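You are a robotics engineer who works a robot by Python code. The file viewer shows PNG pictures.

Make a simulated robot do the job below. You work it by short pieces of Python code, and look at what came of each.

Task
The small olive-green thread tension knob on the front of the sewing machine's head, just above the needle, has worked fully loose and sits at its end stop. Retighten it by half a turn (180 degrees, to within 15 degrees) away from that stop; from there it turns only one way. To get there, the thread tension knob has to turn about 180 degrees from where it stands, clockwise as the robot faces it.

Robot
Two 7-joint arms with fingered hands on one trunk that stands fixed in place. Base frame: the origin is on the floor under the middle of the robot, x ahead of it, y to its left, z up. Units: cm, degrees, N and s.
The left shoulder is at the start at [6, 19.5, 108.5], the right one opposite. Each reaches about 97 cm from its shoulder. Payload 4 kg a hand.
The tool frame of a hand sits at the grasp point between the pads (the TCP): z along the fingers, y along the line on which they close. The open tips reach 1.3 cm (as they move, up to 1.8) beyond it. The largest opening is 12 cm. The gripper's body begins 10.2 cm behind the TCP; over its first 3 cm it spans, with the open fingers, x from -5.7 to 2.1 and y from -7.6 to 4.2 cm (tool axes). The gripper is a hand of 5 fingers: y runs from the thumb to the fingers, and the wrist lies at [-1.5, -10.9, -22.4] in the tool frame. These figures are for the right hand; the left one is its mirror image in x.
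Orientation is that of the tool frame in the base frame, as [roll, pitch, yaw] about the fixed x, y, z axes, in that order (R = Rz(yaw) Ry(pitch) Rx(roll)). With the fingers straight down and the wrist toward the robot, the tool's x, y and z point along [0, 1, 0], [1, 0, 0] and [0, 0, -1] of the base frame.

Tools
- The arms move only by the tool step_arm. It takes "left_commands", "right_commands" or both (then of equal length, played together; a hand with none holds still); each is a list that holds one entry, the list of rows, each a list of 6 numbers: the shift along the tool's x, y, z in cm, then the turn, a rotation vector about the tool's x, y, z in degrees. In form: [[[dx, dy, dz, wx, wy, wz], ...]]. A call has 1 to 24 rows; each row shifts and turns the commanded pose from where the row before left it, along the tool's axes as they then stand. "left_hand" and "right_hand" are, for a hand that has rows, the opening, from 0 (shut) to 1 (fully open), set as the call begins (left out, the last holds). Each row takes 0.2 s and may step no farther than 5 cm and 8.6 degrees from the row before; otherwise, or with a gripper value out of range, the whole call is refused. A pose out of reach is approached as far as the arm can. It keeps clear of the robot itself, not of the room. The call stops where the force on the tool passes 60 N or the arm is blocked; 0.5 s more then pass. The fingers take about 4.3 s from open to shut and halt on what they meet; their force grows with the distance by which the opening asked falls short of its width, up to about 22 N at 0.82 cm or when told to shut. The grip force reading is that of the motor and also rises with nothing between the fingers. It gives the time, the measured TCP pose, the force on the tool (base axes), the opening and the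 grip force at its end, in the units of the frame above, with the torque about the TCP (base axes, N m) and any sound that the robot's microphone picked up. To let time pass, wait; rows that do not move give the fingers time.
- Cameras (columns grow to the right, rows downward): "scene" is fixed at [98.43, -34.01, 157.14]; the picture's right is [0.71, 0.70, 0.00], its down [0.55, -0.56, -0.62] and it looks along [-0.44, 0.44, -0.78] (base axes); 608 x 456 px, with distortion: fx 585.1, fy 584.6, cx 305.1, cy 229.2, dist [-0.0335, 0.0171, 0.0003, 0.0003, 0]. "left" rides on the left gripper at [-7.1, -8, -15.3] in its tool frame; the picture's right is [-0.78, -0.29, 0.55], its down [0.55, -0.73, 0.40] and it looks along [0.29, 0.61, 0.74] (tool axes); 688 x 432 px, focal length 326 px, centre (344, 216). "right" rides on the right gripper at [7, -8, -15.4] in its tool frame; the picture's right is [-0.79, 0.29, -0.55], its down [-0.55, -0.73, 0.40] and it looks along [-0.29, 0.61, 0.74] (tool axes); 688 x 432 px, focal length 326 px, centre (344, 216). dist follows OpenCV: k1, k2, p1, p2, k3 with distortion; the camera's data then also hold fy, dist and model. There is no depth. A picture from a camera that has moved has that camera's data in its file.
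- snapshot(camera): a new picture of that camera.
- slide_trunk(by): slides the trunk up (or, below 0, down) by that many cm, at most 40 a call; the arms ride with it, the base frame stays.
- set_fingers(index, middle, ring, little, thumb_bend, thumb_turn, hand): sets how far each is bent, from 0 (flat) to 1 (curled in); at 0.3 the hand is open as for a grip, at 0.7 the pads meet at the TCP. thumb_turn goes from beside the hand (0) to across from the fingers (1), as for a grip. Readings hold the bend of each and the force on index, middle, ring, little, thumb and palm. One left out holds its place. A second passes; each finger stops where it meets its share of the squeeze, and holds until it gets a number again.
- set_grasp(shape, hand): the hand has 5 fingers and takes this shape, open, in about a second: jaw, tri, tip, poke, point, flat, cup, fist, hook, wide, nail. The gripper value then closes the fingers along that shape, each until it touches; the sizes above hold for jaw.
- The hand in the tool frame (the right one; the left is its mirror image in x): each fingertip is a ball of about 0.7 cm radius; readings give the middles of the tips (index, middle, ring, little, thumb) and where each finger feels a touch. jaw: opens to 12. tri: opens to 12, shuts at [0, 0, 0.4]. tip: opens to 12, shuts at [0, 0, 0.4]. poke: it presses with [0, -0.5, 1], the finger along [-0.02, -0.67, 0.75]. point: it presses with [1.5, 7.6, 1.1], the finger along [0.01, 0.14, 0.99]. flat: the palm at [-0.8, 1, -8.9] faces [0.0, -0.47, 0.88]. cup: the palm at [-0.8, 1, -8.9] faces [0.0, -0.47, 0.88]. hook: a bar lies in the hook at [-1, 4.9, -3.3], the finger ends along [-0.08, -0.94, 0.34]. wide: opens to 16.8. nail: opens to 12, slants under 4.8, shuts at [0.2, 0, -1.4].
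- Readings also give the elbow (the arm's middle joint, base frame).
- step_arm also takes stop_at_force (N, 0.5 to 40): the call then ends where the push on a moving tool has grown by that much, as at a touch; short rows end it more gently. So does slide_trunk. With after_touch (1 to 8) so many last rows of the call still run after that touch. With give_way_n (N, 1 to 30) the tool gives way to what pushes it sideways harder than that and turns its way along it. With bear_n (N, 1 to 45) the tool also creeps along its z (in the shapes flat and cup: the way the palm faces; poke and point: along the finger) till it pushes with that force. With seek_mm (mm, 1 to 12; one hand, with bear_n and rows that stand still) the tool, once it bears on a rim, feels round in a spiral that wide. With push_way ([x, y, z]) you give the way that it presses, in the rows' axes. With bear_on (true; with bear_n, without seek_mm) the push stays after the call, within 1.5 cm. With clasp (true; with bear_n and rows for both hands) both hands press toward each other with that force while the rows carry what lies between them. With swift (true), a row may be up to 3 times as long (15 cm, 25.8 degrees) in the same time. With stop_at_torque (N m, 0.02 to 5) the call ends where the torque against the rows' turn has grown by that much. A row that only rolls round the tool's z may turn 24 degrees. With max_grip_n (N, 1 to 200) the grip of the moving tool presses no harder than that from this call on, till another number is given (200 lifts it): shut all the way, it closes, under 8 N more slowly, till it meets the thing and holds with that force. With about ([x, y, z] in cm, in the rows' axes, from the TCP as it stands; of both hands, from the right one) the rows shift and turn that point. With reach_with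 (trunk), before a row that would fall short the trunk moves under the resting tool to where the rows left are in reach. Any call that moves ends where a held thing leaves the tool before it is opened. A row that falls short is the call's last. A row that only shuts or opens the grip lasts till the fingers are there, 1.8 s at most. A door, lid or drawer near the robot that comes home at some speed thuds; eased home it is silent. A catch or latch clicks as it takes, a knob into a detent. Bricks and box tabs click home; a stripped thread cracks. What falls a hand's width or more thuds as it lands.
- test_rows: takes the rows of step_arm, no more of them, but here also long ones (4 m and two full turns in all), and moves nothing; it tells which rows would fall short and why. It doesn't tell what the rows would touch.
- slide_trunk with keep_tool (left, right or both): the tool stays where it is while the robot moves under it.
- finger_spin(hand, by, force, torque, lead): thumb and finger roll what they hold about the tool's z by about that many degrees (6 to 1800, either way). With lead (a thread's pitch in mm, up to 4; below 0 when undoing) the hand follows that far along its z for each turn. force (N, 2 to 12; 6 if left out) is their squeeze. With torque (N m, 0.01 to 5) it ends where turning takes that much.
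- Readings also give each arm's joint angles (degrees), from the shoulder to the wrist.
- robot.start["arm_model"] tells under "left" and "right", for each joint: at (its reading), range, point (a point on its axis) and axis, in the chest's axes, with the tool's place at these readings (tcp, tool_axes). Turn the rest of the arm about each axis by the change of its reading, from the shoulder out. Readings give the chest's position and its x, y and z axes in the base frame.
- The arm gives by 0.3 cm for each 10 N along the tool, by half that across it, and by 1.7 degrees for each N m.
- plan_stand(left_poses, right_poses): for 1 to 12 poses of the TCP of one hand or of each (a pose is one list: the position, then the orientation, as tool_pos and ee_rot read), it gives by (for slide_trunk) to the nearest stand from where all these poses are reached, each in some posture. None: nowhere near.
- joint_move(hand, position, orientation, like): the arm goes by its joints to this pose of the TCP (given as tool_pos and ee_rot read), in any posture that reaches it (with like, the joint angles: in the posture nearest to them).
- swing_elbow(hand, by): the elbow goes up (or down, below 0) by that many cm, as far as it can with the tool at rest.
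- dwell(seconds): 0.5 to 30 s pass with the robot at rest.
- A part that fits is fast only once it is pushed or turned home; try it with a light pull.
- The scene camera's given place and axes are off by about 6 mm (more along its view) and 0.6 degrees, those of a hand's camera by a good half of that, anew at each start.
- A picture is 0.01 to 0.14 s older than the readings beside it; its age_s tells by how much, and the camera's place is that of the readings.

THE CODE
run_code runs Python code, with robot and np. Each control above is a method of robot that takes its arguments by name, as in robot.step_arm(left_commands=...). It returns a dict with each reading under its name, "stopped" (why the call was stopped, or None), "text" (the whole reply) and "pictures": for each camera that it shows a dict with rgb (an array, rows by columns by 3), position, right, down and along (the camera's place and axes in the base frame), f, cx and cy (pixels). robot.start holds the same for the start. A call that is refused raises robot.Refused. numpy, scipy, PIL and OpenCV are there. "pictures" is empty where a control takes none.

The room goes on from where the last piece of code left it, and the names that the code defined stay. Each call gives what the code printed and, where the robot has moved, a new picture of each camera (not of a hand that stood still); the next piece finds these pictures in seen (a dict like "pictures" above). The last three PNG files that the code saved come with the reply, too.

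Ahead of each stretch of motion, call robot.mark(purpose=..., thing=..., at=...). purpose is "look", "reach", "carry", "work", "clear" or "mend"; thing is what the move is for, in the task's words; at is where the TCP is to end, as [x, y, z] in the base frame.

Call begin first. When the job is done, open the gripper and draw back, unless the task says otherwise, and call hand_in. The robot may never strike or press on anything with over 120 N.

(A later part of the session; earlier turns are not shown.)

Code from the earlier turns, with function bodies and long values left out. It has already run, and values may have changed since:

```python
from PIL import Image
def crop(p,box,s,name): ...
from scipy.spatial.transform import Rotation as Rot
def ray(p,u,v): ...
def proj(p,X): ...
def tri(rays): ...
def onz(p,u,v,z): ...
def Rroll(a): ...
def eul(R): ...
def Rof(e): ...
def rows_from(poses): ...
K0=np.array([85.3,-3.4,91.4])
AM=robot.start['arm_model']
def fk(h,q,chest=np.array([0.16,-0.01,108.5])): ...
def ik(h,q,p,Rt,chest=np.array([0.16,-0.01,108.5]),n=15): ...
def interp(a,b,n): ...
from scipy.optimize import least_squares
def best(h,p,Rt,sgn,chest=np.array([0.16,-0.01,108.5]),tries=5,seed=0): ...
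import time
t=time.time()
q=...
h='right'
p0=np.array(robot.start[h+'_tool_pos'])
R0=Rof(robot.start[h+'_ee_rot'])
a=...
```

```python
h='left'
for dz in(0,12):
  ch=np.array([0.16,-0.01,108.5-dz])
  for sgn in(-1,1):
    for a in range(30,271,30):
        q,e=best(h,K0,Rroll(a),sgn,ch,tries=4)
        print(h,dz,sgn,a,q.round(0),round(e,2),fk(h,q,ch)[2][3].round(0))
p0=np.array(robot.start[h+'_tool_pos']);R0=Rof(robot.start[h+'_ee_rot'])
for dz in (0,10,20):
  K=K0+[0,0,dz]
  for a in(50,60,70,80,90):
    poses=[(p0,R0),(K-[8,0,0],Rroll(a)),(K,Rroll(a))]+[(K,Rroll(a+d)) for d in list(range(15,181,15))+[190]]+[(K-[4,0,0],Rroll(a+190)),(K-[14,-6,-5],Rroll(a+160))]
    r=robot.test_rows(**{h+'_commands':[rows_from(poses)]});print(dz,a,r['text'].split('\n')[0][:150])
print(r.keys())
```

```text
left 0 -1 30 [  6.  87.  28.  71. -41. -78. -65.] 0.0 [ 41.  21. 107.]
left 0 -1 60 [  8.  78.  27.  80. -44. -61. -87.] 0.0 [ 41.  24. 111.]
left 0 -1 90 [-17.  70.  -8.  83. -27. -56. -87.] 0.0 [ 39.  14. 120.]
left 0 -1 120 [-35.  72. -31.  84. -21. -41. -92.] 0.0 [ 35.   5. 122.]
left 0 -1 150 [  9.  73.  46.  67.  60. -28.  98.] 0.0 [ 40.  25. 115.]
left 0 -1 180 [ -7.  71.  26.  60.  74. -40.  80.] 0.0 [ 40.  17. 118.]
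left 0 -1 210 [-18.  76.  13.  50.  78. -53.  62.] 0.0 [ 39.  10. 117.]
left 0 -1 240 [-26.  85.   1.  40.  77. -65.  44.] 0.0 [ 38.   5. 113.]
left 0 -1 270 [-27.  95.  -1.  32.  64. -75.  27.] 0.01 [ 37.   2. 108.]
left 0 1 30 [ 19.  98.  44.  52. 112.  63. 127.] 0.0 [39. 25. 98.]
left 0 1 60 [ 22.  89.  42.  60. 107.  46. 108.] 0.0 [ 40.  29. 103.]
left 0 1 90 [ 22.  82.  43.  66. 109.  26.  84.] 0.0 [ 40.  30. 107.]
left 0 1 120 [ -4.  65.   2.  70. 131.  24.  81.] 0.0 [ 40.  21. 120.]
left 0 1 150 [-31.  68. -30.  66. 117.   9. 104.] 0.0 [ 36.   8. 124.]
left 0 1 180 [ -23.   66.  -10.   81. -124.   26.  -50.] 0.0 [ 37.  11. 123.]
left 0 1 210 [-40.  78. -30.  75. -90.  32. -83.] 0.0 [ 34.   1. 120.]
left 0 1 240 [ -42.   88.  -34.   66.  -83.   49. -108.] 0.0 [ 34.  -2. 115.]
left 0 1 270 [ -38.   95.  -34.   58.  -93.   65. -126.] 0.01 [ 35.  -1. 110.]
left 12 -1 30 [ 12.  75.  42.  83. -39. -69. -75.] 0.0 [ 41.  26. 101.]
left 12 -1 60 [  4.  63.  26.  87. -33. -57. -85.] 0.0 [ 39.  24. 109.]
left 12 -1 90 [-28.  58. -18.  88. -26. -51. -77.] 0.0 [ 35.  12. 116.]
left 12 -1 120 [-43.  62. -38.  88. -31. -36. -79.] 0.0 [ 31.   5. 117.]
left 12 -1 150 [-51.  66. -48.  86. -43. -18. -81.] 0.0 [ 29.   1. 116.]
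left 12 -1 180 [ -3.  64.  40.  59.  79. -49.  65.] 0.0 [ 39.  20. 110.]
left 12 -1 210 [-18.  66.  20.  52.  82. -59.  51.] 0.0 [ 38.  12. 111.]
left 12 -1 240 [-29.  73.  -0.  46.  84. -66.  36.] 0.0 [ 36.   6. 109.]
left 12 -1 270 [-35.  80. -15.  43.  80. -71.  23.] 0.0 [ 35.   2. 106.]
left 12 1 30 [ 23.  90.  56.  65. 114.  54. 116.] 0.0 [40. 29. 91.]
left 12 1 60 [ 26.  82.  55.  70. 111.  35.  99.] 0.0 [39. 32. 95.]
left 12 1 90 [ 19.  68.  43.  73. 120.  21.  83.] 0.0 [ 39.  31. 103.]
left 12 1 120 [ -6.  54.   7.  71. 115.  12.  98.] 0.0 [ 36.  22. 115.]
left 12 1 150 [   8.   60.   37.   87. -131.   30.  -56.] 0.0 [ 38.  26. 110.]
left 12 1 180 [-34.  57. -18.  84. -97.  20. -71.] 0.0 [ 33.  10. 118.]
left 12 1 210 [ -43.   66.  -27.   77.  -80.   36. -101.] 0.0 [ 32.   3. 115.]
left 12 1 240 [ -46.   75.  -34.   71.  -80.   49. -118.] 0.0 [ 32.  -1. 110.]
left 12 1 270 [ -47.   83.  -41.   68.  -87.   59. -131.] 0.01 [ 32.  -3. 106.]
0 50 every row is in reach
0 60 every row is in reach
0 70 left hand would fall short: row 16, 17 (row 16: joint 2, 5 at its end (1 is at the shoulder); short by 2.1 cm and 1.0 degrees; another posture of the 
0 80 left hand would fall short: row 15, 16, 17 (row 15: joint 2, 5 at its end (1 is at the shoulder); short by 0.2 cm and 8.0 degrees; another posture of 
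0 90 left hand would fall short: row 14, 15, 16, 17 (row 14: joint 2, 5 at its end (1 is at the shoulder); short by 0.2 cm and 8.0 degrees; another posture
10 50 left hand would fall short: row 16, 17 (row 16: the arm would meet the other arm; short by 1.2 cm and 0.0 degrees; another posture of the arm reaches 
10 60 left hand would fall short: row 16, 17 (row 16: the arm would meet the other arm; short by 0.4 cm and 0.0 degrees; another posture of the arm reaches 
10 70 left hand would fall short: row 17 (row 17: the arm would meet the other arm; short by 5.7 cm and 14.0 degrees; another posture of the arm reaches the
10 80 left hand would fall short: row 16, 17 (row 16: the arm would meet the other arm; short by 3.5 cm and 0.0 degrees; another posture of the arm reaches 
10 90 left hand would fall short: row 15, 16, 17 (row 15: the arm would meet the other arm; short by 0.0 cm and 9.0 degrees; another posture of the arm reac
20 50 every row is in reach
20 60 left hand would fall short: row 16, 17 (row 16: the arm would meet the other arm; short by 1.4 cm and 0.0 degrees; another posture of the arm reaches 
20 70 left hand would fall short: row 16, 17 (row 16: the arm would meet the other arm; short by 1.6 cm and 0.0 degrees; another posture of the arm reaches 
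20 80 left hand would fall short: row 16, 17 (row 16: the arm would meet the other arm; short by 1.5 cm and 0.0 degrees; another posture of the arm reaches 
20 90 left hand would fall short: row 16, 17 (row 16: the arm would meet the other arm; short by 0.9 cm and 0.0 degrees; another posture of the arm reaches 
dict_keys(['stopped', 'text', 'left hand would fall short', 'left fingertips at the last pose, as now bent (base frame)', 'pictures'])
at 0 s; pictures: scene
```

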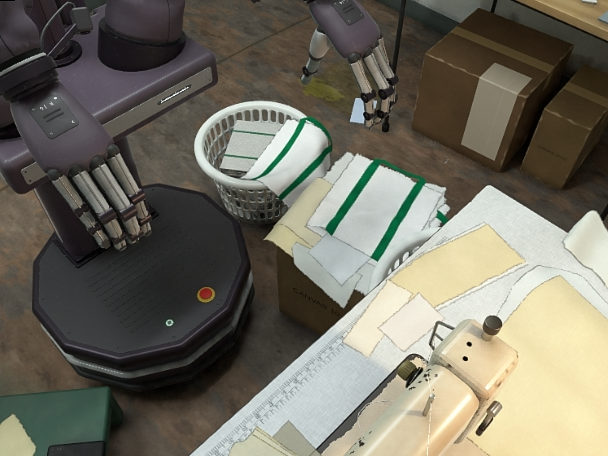

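```python
def pose(r,h='left'): return np.array(r[h+'_tool_pos']),Rof(r[h+'_ee_rot'])
def ease(n):
    w=np.minimum(1,np.minimum(np.arange(1,n+1),np.arange(n,0,-1))/max(1,n/4));return np.cumsum(w)/w.sum()
def path(a,b,n):
    rv=Rot.from_matrix(a[1].T@b[1]).as_rotvec()
    return [a]+[(a[0]+(b[0]-a[0])*s,a[1]@Rot.from_rotvec(rv*s).as_matrix()) for s in ease(n)]
def show(r):
    print('\n'.join(l for l in r['text'].split('\n') if not l.startswith('right_')))
A0=60
pre=(np.array([79.0,-3.4,91.4]),Rroll(A0))
robot.mark(purpose='reach',thing='thread tension knob',at=[85.0,-3.4,91.4])
r=robot.set_grasp(shape='tri',hand='left');show(r)
rows=rows_from(path(pose(r),pre,18))
t=robot.test_rows(left_commands=[rows+[[0,0,6,0,0,0]]+[[0,0,0,0,0,38]]*5]);print(t['text'])
if 'every row' in t['text']:
    r=robot.step_arm(left_commands=[rows],left_hand=0.36);show(r);r1=r;cmd=pre
```

```text
clock: 0.9
left_tool_pos: [53.62, 18.11, 102.3]
left_ee_rot: [-179.9, 0.0, 90.0]
left_force: [-0.3, 0.3, 0.1]
left_moment: [-0.01, 0.02, 0.0]
left_opening: 12.0
left_finger_force: 0.1
left_shape: tri
left_bend: [0.3, 0.3, 0.92, 0.93, 0.3, 0.97]
left_finger forces: [0.0, 0.0, 0.0, 0.2, 0.0, 0.0]
left_fingertips: [[-0.91, 6.75, 0.5], [0.94, 6.71, 0.47], [2.37, -1.08, -5.87], [3.73, -1.12, -6.7], [0.05, -6.73, 0.19]]
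left_joint angles: [-11.9, 3.4, -0.7, 134.5, -74.8, 23.5, 70.6]
left_elbow: [11.54, 30.48, 141.76]
trunk travel left (down, up): [-50.7, 8.3]
chest position: [0.15, -0.01, 108.5]
chest axes: [[1.0, 0.0, -0.0011], [0.0, 1.0, 0.0], [0.0011, 0.0, 1.0]]
every row is in reach
left fingertips at the last pose, as now bent (base frame): [[85.4, 3.1, 90.2], [85.4, 2.5, 88.5], [79.0, -5.3, 89.7], [78.2, -5.9, 88.5], [85.0, -9.8, 93.9]]
clock: 9.0
left_tool_pos: [78.99, -3.52, 91.69]
left_ee_rot: [90.0, -60.0, 90.1]
left_force: [-0.4, -0.5, 0.2]
left_moment: [-0.01, 0.01, 0.02]
left_opening: 4.35
left_finger_force: 0.0
left_shape: tri
left_bend: [0.56, 0.56, 0.95, 0.96, 0.55, 1.0]
left_finger forces: [0.0, 0.1, 0.0, 0.0, 0.0, 0.0]
left_fingertips: [[-0.89, 2.83, 0.52], [0.77, 2.88, 0.42], [2.39, -1.01, -6.69], [3.67, -1.03, -7.32], [0.03, -3.03, 0.41]]
left_joint angles: [-51.0, 102.9, -58.1, 84.2, 24.0, -82.3, -26.0]
left_elbow: [29.92, -6.77, 107.47]
left joints allow a turn about the tool's z of: [190.0, -350.0]
trunk travel left (down, up): [-50.7, 8.3]
chest position: [0.21, -0.09, 108.57]
chest axes: [[1.0, 0.0, -0.0017], [0.0, 1.0, 0.001], [0.0017, -0.001, 1.0]]
at 9 s; pictures: scene, left
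```

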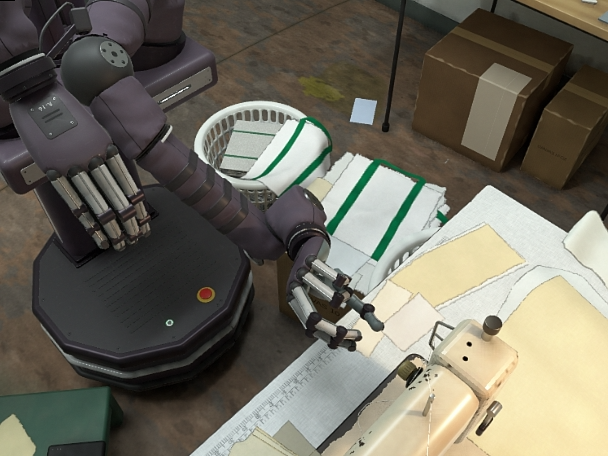

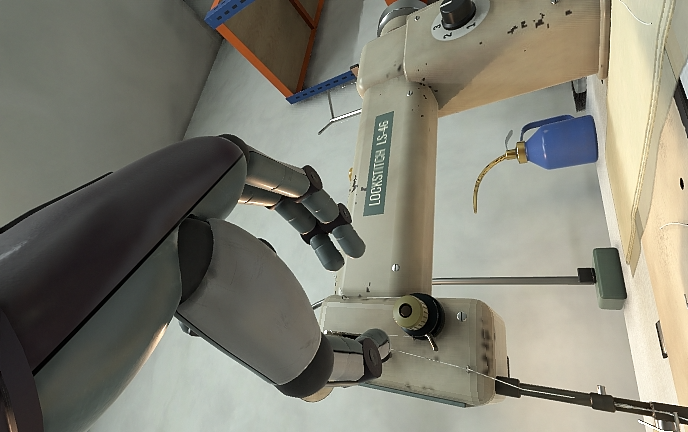

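```python
L1=seen['left'];S1=seen['scene']
print({a:b for a,b in L1.items() if a!='rgb'})
crop(L1,(375,280,455,360),12,'a.png')
crop(S1,(320,295,450,400),8,'b.png')
crop(L1,(290,200,470,400),5,'c.png')
p,R=pose(r1)
tips=np.array(r1['left_fingertips'])@R.T+p
print(tips,(proj(S1,tips)-[320,295])*8,(proj(L1,tips)-[290,200])*5)
print((proj(L1,[85,-3.4,91.4])-[375,280])*12)
```

```text
{'position': array([63.61, -0.07, 81.56]), 'right': array([ 0.55, -0.14, -0.83]), 'down': array([0.4 , 0.91, 0.11]), 'along': array([ 0.74, -0.39,  0.55]), 'f': 325.8, 'cx': 344.0, 'cy': 216.0, 'age_s': 0.033}
[[79.52 -6.41 92.33]
 [79.41 -5.63 93.8 ]
 [72.3  -1.46 93.25]
 [71.67 -0.81 94.35]
 [79.4  -0.88 90.2 ]] [[ 270.45  440.61]
 [ 306.55  357.82]
 [ 144.77  -67.14]
 [ 146.55 -151.81]
 [ 484.87  274.93]] [[ 326.09  215.32]
 [ 216.3   278.58]
 [-300.98  496.52]
 [-470.03  557.13]
 [ 427.23  706.76]]
[[330.19 359.41]]
at 9 s; pictures: a.png, b.png, c.png
```

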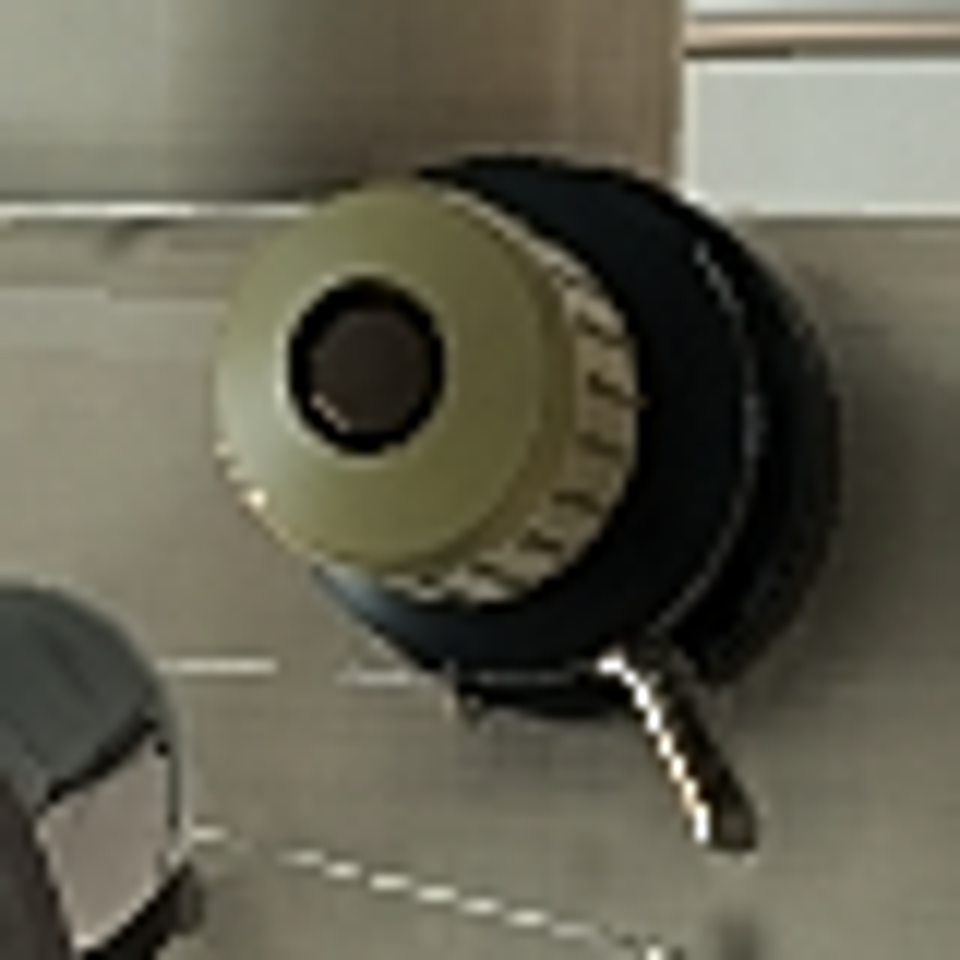

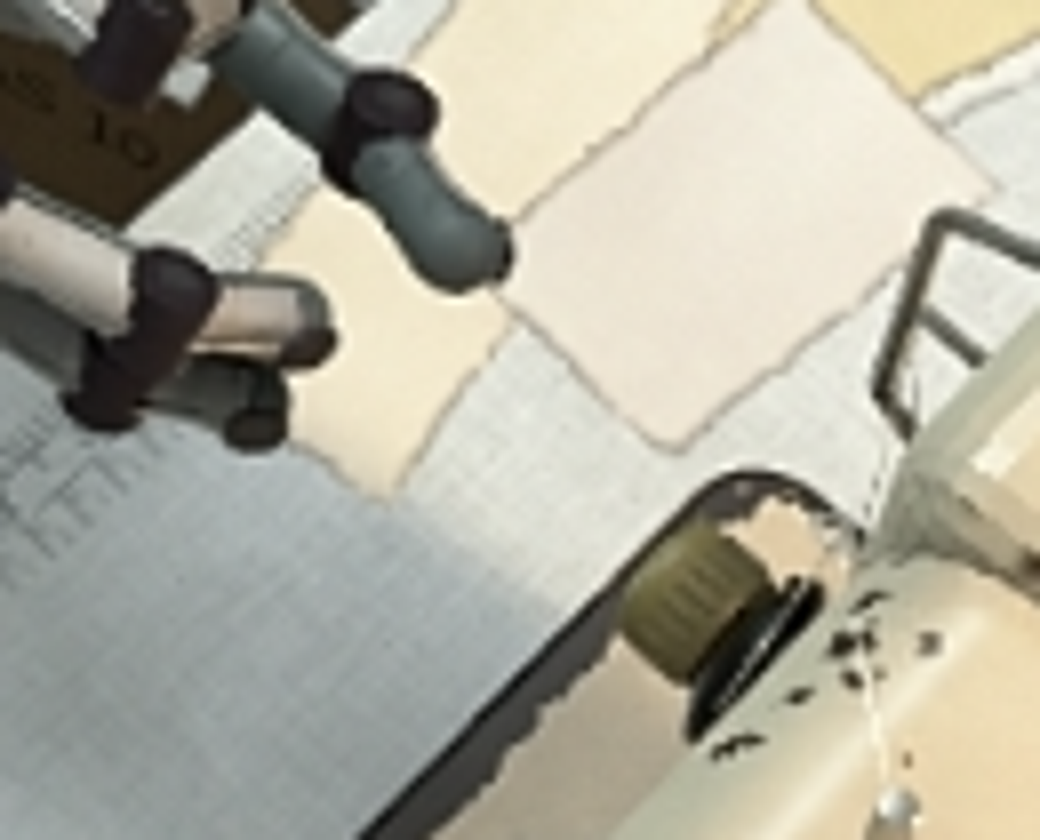

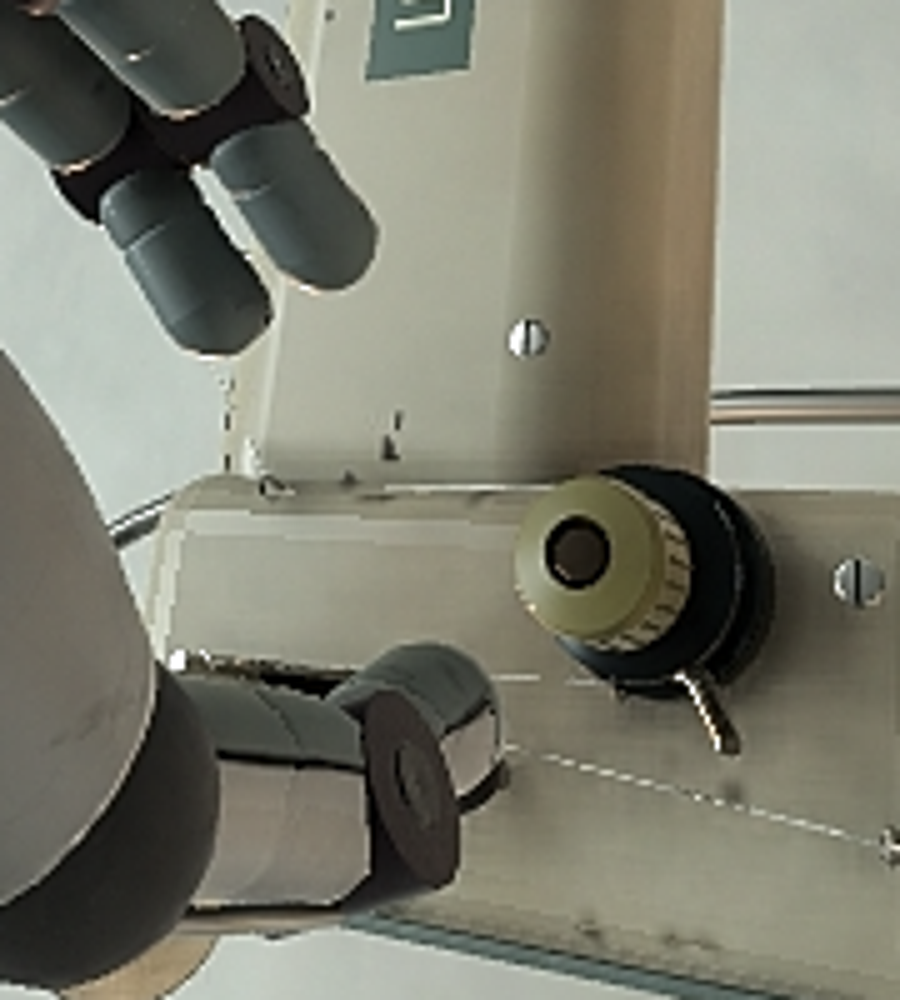

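```python
oS=np.array([-2.5,-4.0]);oL=np.array([0,3.0])
def sp(u,v):return np.array([320+u/8,295+v/8])-oS
def lp(u,v):return np.array([375+u/12,280+v/12])-oL
F,e=tri([ray(S1,*sp(662,568)),ray(L1,*lp(367,367))]);print('face',F,e)
B,e=tri([ray(S1,*sp(727,637)),ray(L1,*lp(455,402))]);print('back',B,e)
D,e=tri([ray(S1,*sp(750,657)),ray(L1,*lp(515,415))]);print('disc',D,e)
from PIL import ImageDraw
def overlay(p,box,s,name,circs,off):
    im=Image.fromarray(np.asarray(p['rgb']).astype(np.uint8)).crop(box)
    im=im.resize((im.width*s,im.height*s),Image.BICUBIC);d=ImageDraw.Draw(im)
    th=np.linspace(0,2*np.pi,60)
    for c,rad in circs:
        uv=(proj(p,c+rad*np.stack([0*th,np.cos(th),np.sin(th)],1))+off-box[:2])*s
        d.line([tuple(x) for x in uv],fill=(255,0,0))
    im.save(name)
cs=[(F,0.42),(F+[0.3,0,0],0.97),(F+[1.4,0,0],1.05),(F+[1.9,0,0],1.45)]
overlay(L1,(375,280,455,360),12,'a.png',cs,oL);overlay(S1,(380,345,440,400),14,'b.png',cs,oS)
for a in (55,60):
    G=F+[0.25,0,0]
    poses=[cmd,(G,Rroll(a))]+[(G,Rroll(a+d)) for d in range(10,191,10)]+[(G-[5,0,0],Rroll(a+185)),(G-[14,-6,-5],Rroll(a+160))]
    print(robot.test_rows(left_commands=[rows_from(poses)])['text'])
```

```text
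face [85.44 -3.64 91.39] [0. 0.]
back [86.83 -3.75 91.39] [0.07 0.07]
disc [87.24 -3.71 91.18] [0.02 0.02]
every row is in reach
left fingertips at the last pose, as now bent (base frame): [[72.1, 4.6, 94.8], [72.0, 3.3, 93.8], [65.0, -0.2, 96.0], [64.3, -1.3, 95.3], [72.0, 0.6, 99.1]]
every row is in reach
left fingertips at the last pose, as now bent (base frame): [[72.1, 4.8, 95.0], [72.0, 3.5, 93.9], [65.0, -0.2, 95.8], [64.3, -1.2, 95.0], [72.0, 0.4, 98.9]]
at 9 s; pictures: scene, a.png, b.png
```

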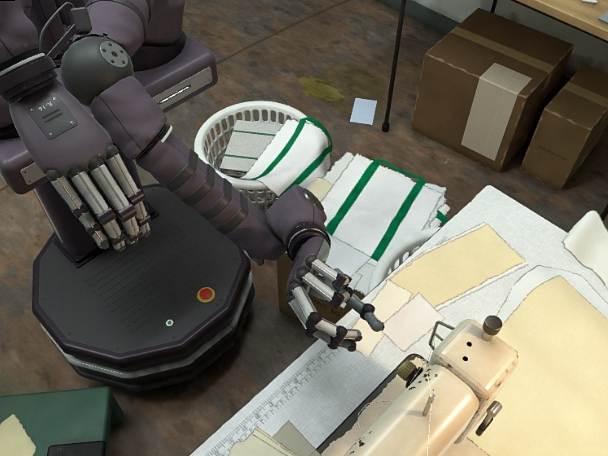

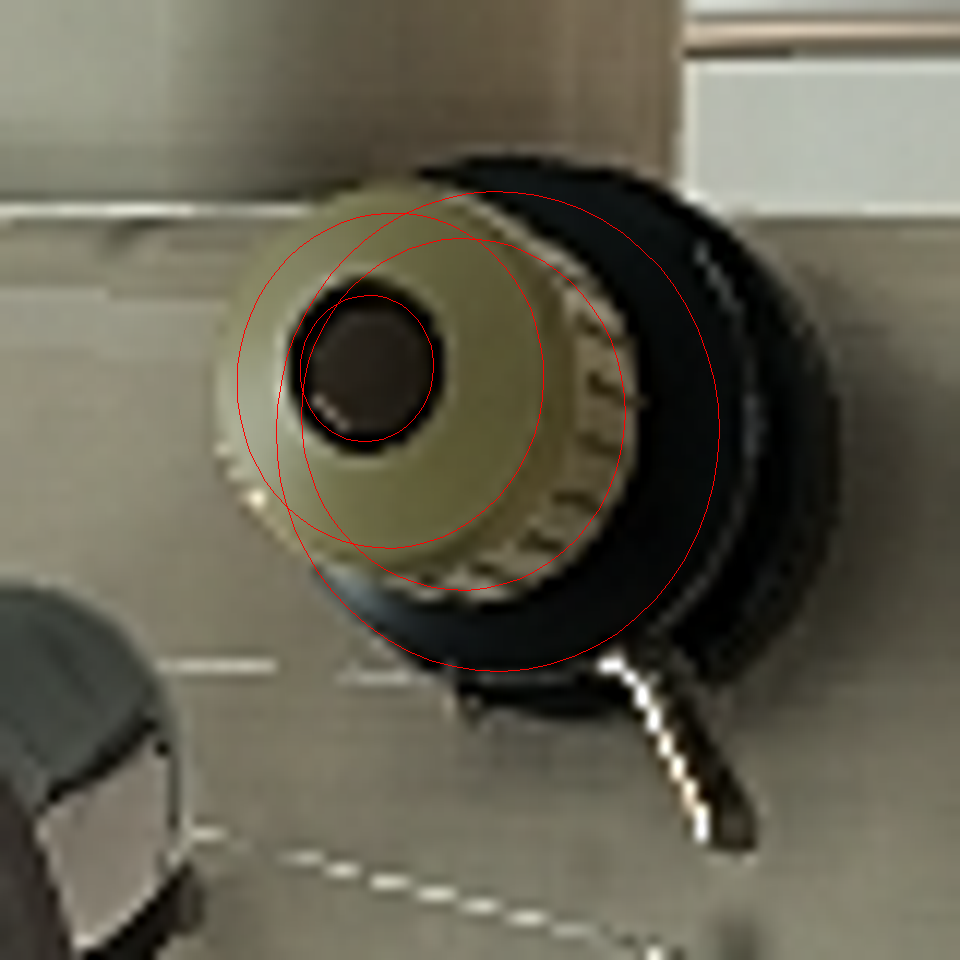

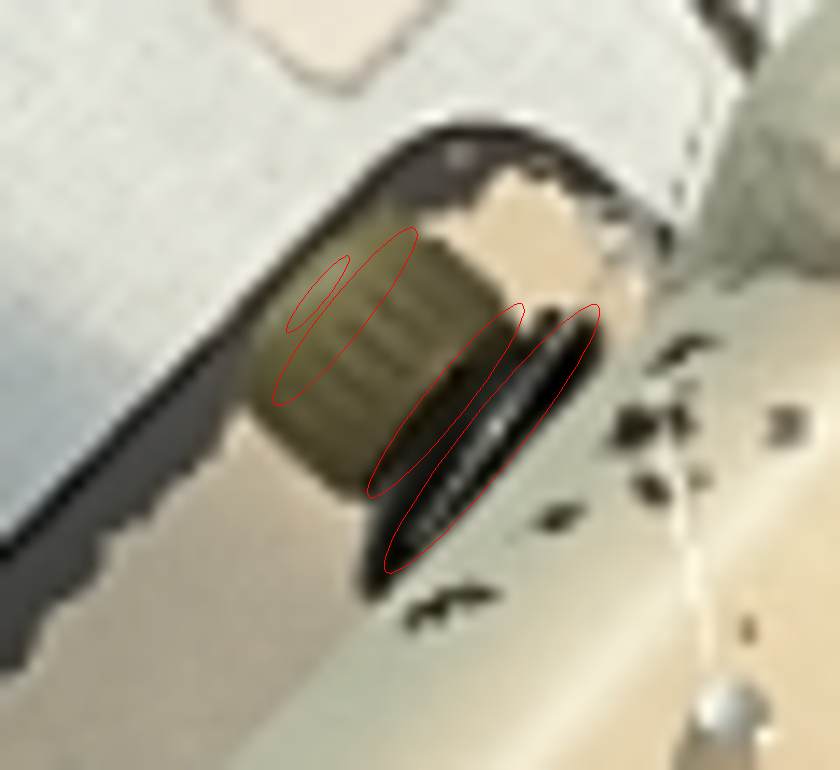

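```python
G=np.array([85.6,-3.68,91.33])
robot.mark(purpose='reach',thing='thread tension knob',at=G.tolist())
rows=rows_from(path(pose(r1),(G,Rroll(A0)),8))
r2=robot.step_arm(left_commands=[rows],stop_at_force=6);show(r2)
L2=r2['pictures']['left'];S2=r2['pictures']['scene']
crop(L2,(300,240,420,360),8,'a.png');crop(S2,(355,320,455,410),9,'b.png')
```

```text
clock: 12.3
left_tool_pos: [85.63, -3.73, 91.42]
left_ee_rot: [89.7, -59.9, 90.4]
left_force: [0.2, -0.3, -0.8]
left_moment: [0.01, 0.01, 0.01]
left_opening: 4.35
left_finger_force: 0.0
left_shape: tri
left_bend: [0.56, 0.56, 0.95, 0.96, 0.55, 1.0]
left_finger forces: [0.0, 0.0, 0.0, 0.0, 0.0, 0.0]
left_fingertips: [[-0.89, 2.83, 0.52], [0.77, 2.88, 0.42], [2.39, -1.01, -6.69], [3.67, -1.03, -7.32], [0.03, -3.03, 0.41]]
left_joint angles: [-41.0, 103.4, -59.3, 66.8, 19.9, -74.1, -29.2]
left_elbow: [33.49, -2.49, 105.78]
left joints allow a turn about the tool's z of: [200.0, -350.0]
trunk travel left (down, up): [-50.7, 8.3]
chest position: [0.23, -0.09, 108.57]
chest axes: [[1.0, 0.0, -0.0019], [0.0, 1.0, 0.001], [0.0019, -0.001, 1.0]]
Traceback (most recent call last):
  File "code10", line 6, in <module>
    L2=r2['pictures']['left'];S2=r2['pictures']['scene']
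       ~~~~~~~~~~~~~~^^^^^^^^
KeyError: 'left'
at 12 s; pictures: scene, left
```

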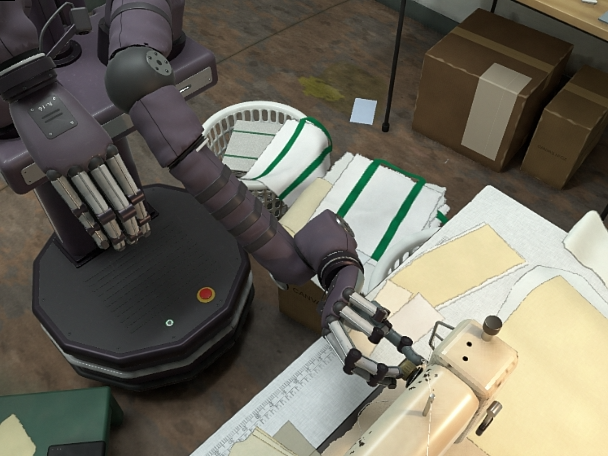

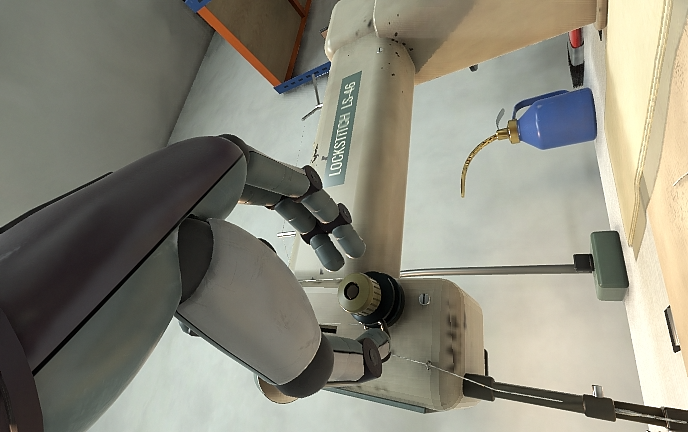

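```python
L2=seen['left'];S2=seen['scene']
C=np.array([85.15,-3.68,91.33])
cs=[(C,0.5),(C+[0.3,0,0],1.1),(C+[1.55,0,0],1.18),(C+[2.1,0,0],1.7)]
overlay(L2,(305,240,425,360),8,'a.png',cs,oL);overlay(S2,(355,320,455,410),9,'b.png',cs,oS)
print(tri([ray(L2,*(np.array([351.7,291])-oL)),ray(L1,*lp(367,367))]))
```

```text
(array([85.05, -3.66, 91.19]), array([0.09, 0.09]))
at 12 s; pictures: a.png, b.png
```

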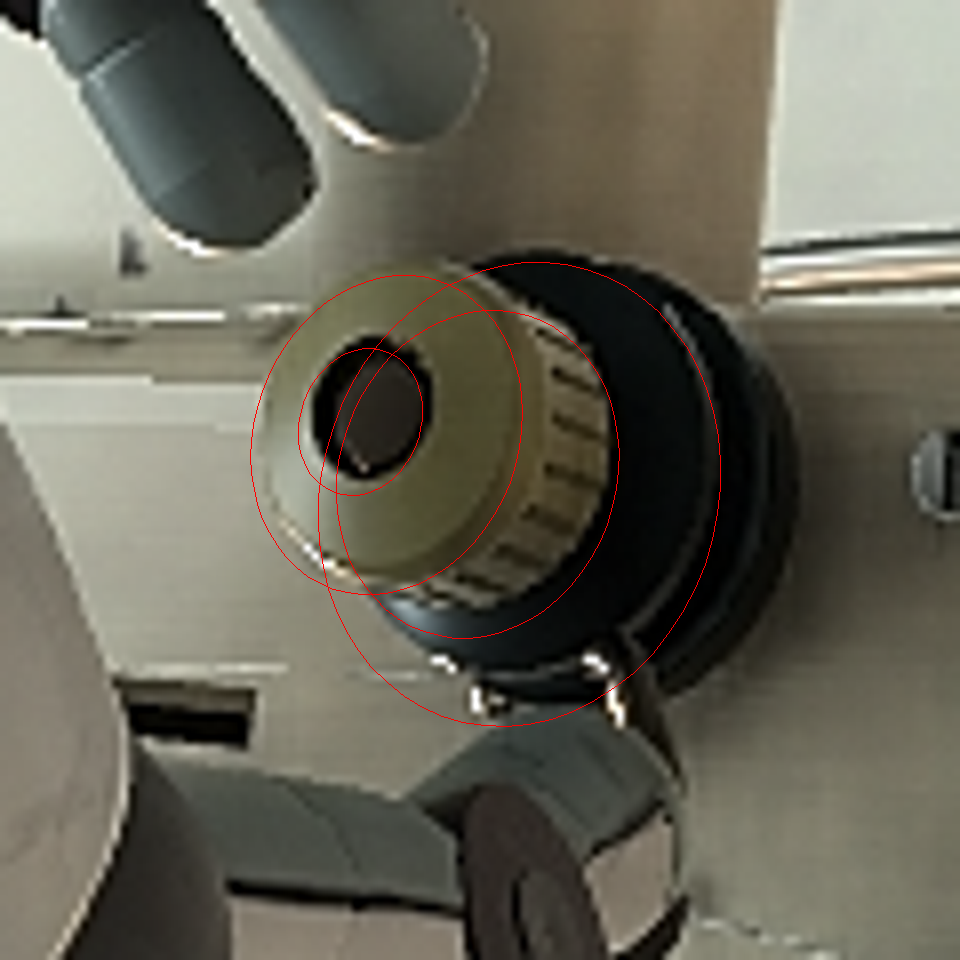

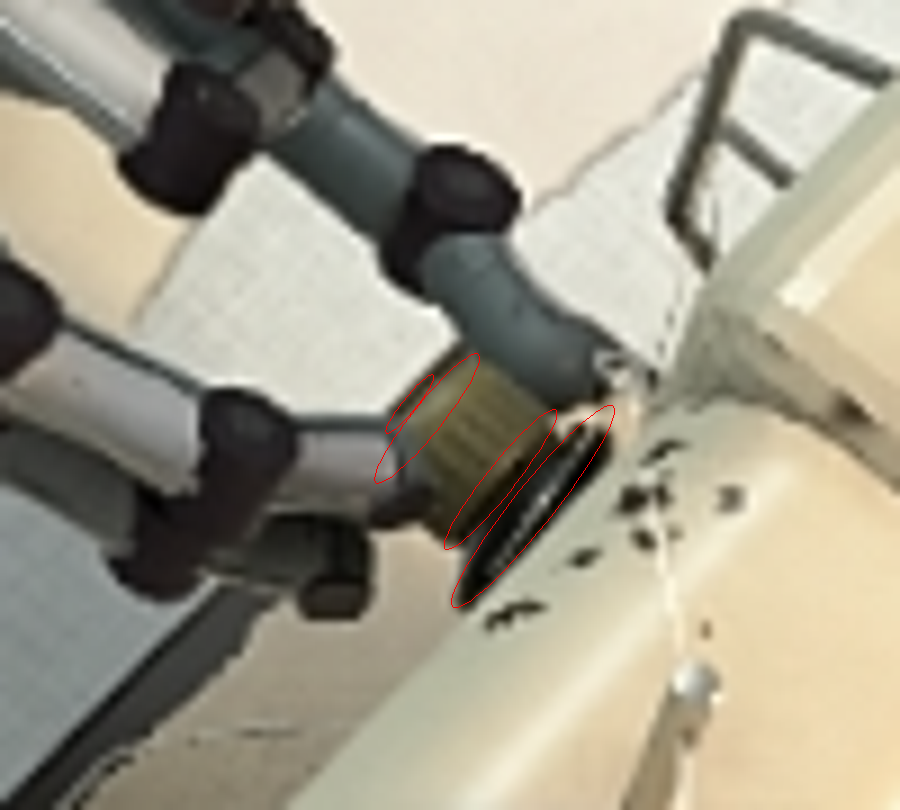

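```python
p,R=pose(r2)
G=np.array([85.62,-3.78,91.32])
robot.mark(purpose='reach',thing='thread tension knob',at=G.tolist())
rows=rows_from(path((p,R),(G,Rroll(A0)),2))+[[0]*6]*7
r3=robot.step_arm(left_commands=[rows],left_hand=0.0,max_grip_n=15);show(r3)
L3=robot.snapshot(camera='left')['pictures']['left'];S3=robot.snapshot(camera='scene')['pictures']['scene']
crop(L3,(305,240,425,360),8,'a.png');crop(S3,(355,320,455,410),9,'b.png')
```

```text
clock: 14.7
left_tool_pos: [85.48, -3.84, 91.4]
left_ee_rot: [90.2, -60.0, 89.6]
left_force: [-1.6, -3.0, 0.8]
left_mean force: [-1.23, -1.33, 0.67]
left_moment: [0.01, 0.05, 0.04]
left_opening: 1.56
left_finger_force: 15.1
left_shape: tri
left_bend: [0.68, 0.65, 1.0, 1.0, 0.62, 1.0]
left_finger forces: [7.1, 8.6, 0.0, 0.1, 11.5, 0.0]
left_fingertips: [[-0.88, 1.0, 0.54], [0.87, 1.55, 0.49], [2.33, -0.69, -7.79], [3.83, -0.79, -8.26], [-0.13, -1.64, 0.37]]
left_touch: [[-0.64, 0.73, 0.5], [0.75, 1.12, 0.56], -, -, [-0.01, -1.18, 0.39]]
left_joint angles: [-41.1, 103.6, -59.3, 66.9, 19.6, -74.2, -29.0]
left_elbow: [33.75, -2.77, 105.93]
left joints allow a turn about the tool's z of: [200.0, -350.0]
trunk travel left (down, up): [-50.7, 8.3]
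chest position: [0.2, -0.12, 108.57]
chest axes: [[1.0, -0.0001, -0.0017], [0.0001, 1.0, 0.0012], [0.0017, -0.0012, 1.0]]
at 15 s; pictures: scene, left, a.png, b.png
```

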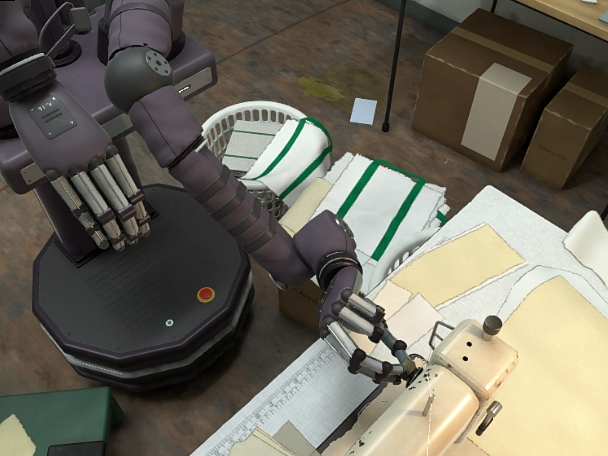

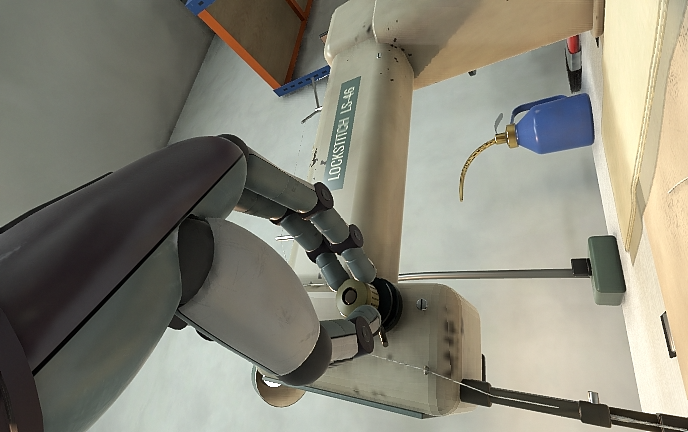

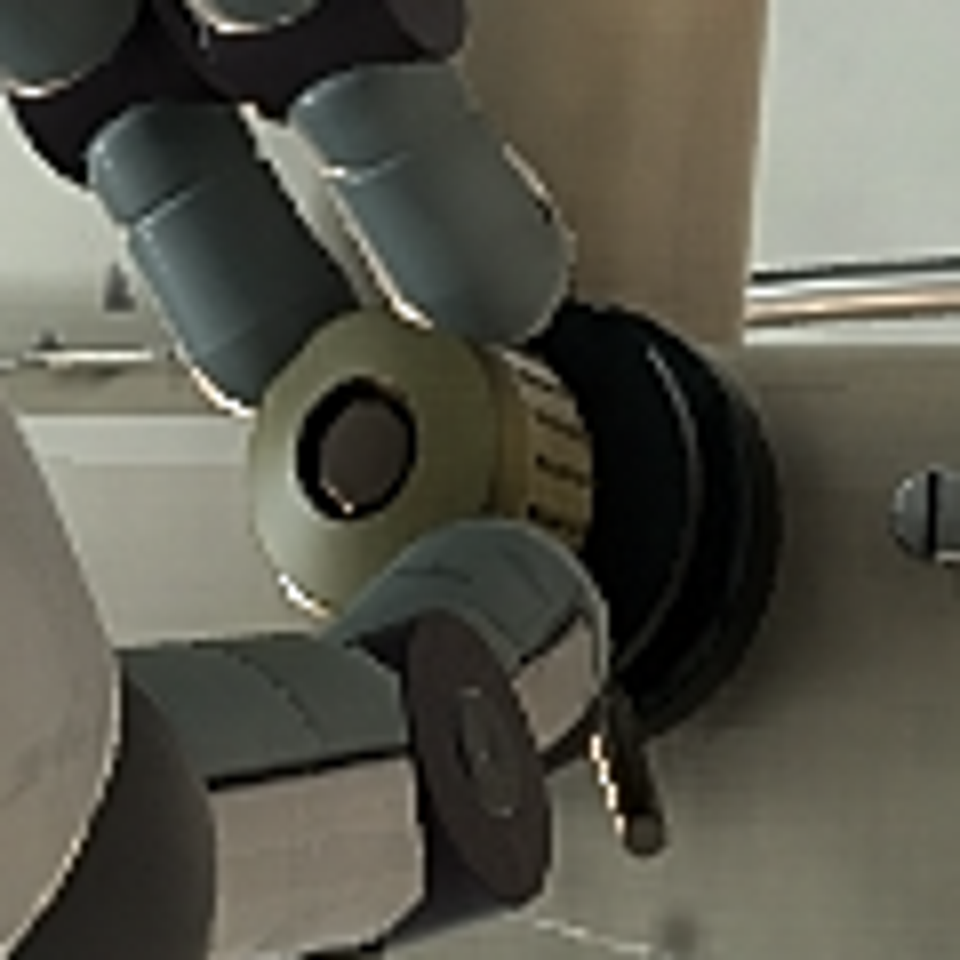

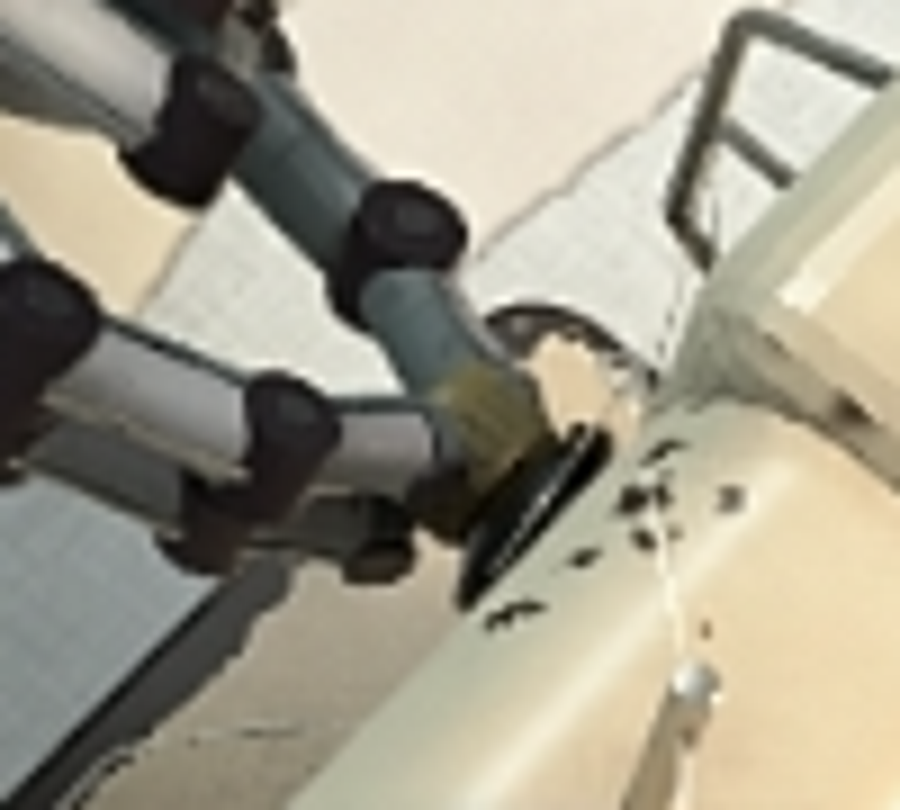

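```python
def circ(r,key='left_touch'):
    t=r[key];Q=np.array([t[0],t[1],t[4]],float)[:,:2]
    c=np.linalg.solve(2*(Q[1:]-Q[0]),(Q[1:]**2).sum(1)-(Q[0]**2).sum());return c,np.linalg.norm(Q[0]-c),np.degrees(np.arctan2(*(Q-c).T[::-1]))
def roll(r):
    R=pose(r)[1];return np.degrees(np.arctan2(R[2,0]-R[1,1],R[1,0]+R[2,1]))%360
def rep(r):
    p,R=pose(r);c=circ(r)
    print('roll',roll(r),'circle',c,circ(r,'left_fingertips'),'axis',p+R@np.r_[c[0],0],'z',R[:,2])
rep(r3)
ab=[0.32,-0.04,0]
p,R=pose(r3);AX=p+R@ab
robot.mark(purpose='work',thing='thread tension knob',at=(AX-Rroll(240)@ab).round(2).tolist())
rows=[[0,0,0,0,0,d] for d in(3,6,7,7,7,7,5,3)]
r4=robot.step_arm(left_commands=[rows],about=ab,stop_at_torque=0.5);show(r4);rep(r4)
L4=robot.snapshot(camera='left')['pictures']['left'];S4=robot.snapshot(camera='scene')['pictures']['scene']
crop(L4,(305,240,425,360),8,'a.png');crop(S4,(355,320,455,410),9,'b.png')
```

```text
roll 60.00034906578086 circle (array([ 0.32, -0.01]), np.float64(1.2123872776910825), array([ 142.21,   69.13, -105.7 ])) (array([ 0.41, -0.06]), np.float64(1.6721757971689395), array([ 140.71,   74.18, -108.99])) axis [85.48 -3.67 91.67] z [ 1. -0. -0.]
clock: 16.9
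left_tool_pos: [85.45, -3.59, 91.08]
left_ee_rot: [-89.8, -75.2, -90.5]
left_force: [-0.9, -4.6, -1.2]
left_moment: [0.01, -0.03, 0.05]
left_opening: 1.48
left_finger_force: 15.7
left_shape: tri
left_bend: [0.68, 0.64, 1.0, 1.0, 0.63, 1.0]
left_finger forces: [6.6, 9.4, 0.0, 0.0, 10.5, 0.0]
left_fingertips: [[-0.88, 1.0, 0.54], [0.87, 1.55, 0.49], [2.4, -0.67, -7.76], [3.78, -0.7, -8.34], [-0.13, -1.64, 0.37]]
left_touch: [[-0.62, 0.72, 0.51], [0.74, 1.07, 0.46], -, -, [0.13, -1.02, 0.57]]
left_joint angles: [-48.6, 102.5, -70.0, 79.2, -2.7, -61.7, -43.5]
left_elbow: [30.94, -5.29, 107.89]
left joints allow a turn about the tool's z of: [150.0, -360.0]
trunk travel left (down, up): [-50.7, 8.3]
chest position: [0.22, -0.17, 108.43]
chest axes: [[1.0, 0.0, -0.0018], [0.0, 1.0, 0.0014], [0.0018, -0.0014, 1.0]]
roll 104.79977708152347 circle (array([0.27, 0.07]), np.float64(1.1018234478098752), array([144.02,  64.84, -97.39])) (array([ 0.41, -0.06]), np.float64(1.6721757971689395), array([ 140.71,   74.18, -108.99])) axis [85.45 -3.73 91.32] z [ 1.   -0.01  0.  ]
at 17 s; pictures: scene, left, a.png, b.png
```

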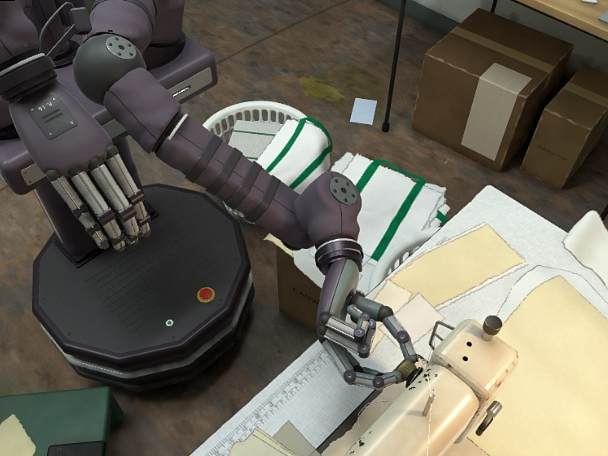

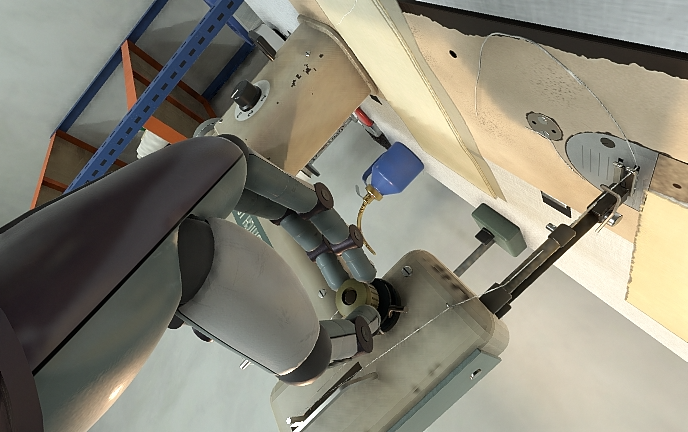

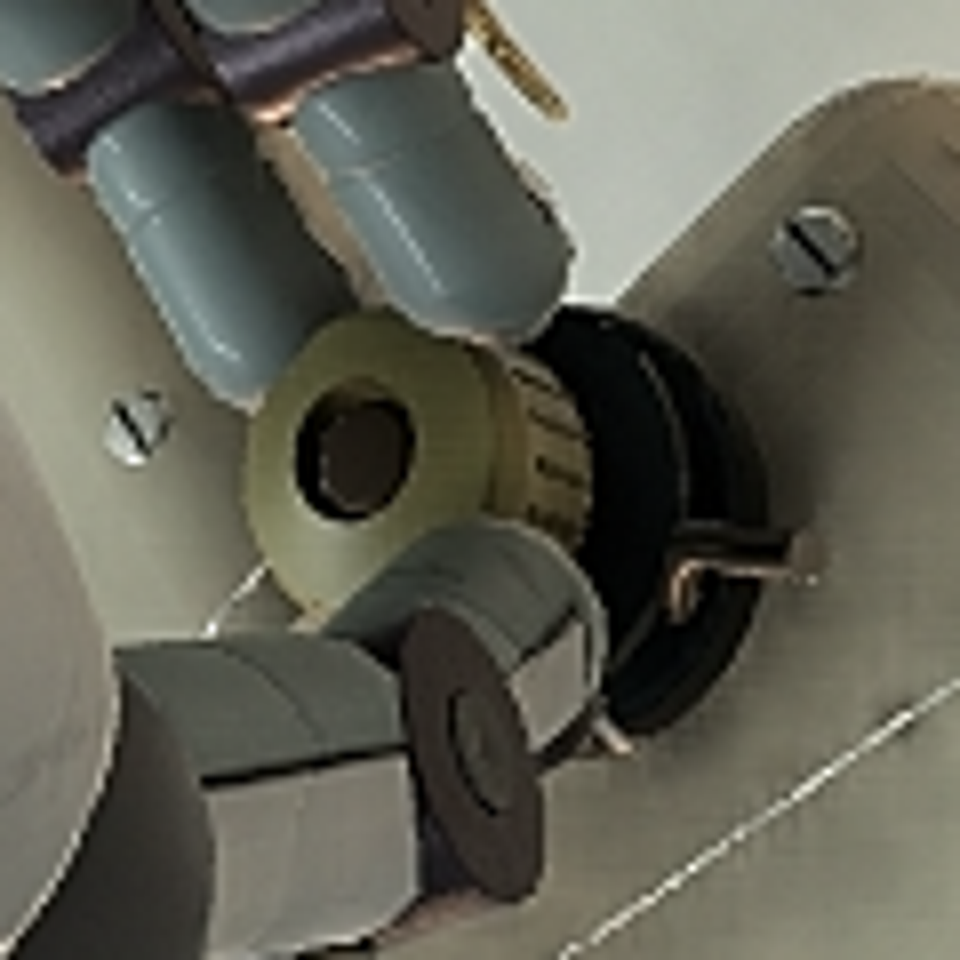

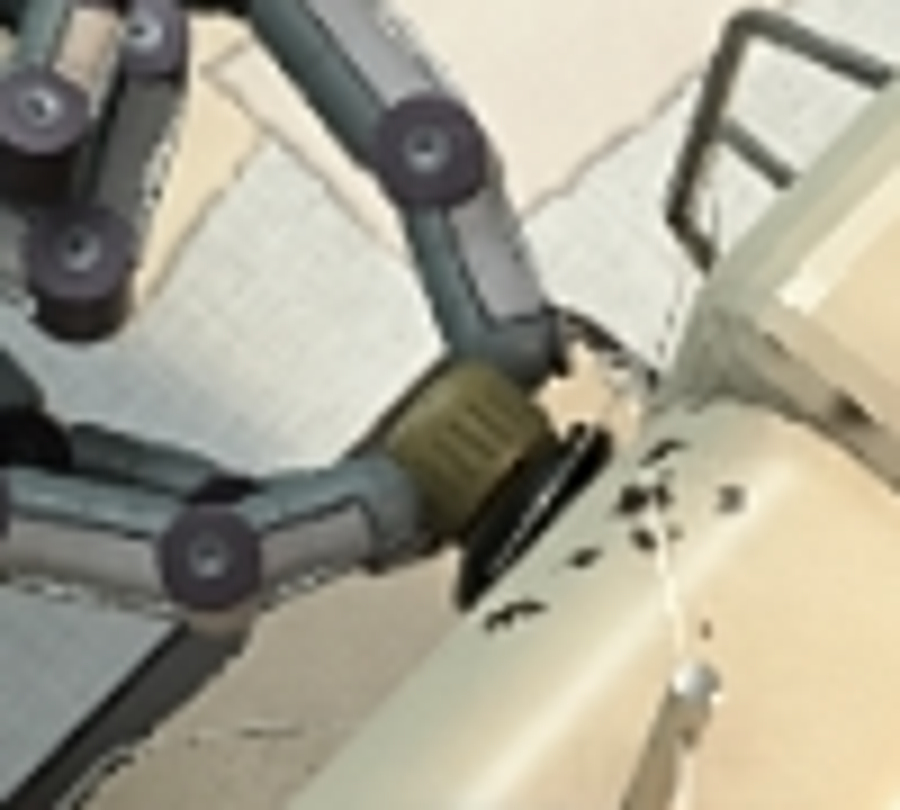

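```python
def turn(r,steps):
    p,R=pose(r);f=np.array(r['left_force']);sh=np.array([0,f[1],f[2]])*0.018
    rows=[];Rk=R
    for d in steps:
        rows.append([float(x) for x in Rk.T@sh/len(steps)]+[0,0,float(d)]);Rk=Rk@Rot.from_euler('z',d,degrees=True).as_matrix()
    return rows
rows=turn(r4,(3,6,7.5,7.5,7.5,7.5,7.5,7.5,7,6,3))
t=robot.test_rows(left_commands=[rows+[[0,0,0,0,0,7]]*10]);print(t['text'])
if 'every row' in t['text']:
    r5=robot.step_arm(left_commands=[rows],about=ab,stop_at_torque=0.5);show(r5);rep(r5)
    L5=robot.snapshot(camera='left')['pictures']['left'];S5=robot.snapshot(camera='scene')['pictures']['scene']
    crop(L5,(305,240,425,360),8,'a.png');crop(S5,(355,320,455,410),9,'b.png')
```

```text
every row is in reach
left fingertips at the last pose, as now bent (base frame): [[86.0, -2.3, 91.5], [86.0, -2.6, 89.6], [77.7, -5.1, 89.1], [77.1, -5.8, 87.9], [85.8, -5.0, 91.7]]
clock: 19.5
left_tool_pos: [85.49, -3.32, 91.32]
left_ee_rot: [-89.9, -4.9, -90.4]
left_force: [-2.3, -1.7, -0.2]
left_moment: [-0.03, -0.1, -0.01]
left_opening: 1.46
left_finger_force: 15.3
left_shape: tri
left_bend: [0.68, 0.65, 1.0, 1.0, 0.62, 1.0]
left_finger forces: [6.7, 8.5, 0.1, 0.1, 12.7, 0.0]
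left_fingertips: [[-0.89, 0.93, 0.55], [0.89, 1.41, 0.55], [2.4, -0.67, -7.76], [3.78, -0.7, -8.34], [-0.18, -1.74, 0.32]]
left_touch: [[-0.51, 0.57, 0.46], [0.74, 1.05, 0.49], -, -, [-0.02, -1.15, 0.53]]
left_joint angles: [-57.9, 103.3, -79.9, 82.1, -49.3, -27.9, -53.8]
left_elbow: [27.35, -9.03, 109.56]
left joints allow a turn about the tool's z of: [80.0, -360.0]
trunk travel left (down, up): [-50.7, 8.3]
chest position: [0.21, -0.17, 108.43]
chest axes: [[1.0, 0.0, -0.0017], [0.0, 1.0, 0.0014], [0.0017, -0.0014, 1.0]]
roll 175.09965220847155 circle (array([ 0.46, -0.08]), np.float64(1.1684224234279779), array([ 145.97,   76.05, -114.16])) (array([ 0.36, -0.17]), np.float64(1.6633952602135365), array([ 138.74,   71.44, -108.96])) axis [85.49 -3.77 91.44] z [ 1.   -0.01  0.  ]
at 20 s; pictures: scene, left, a.png, b.png
```

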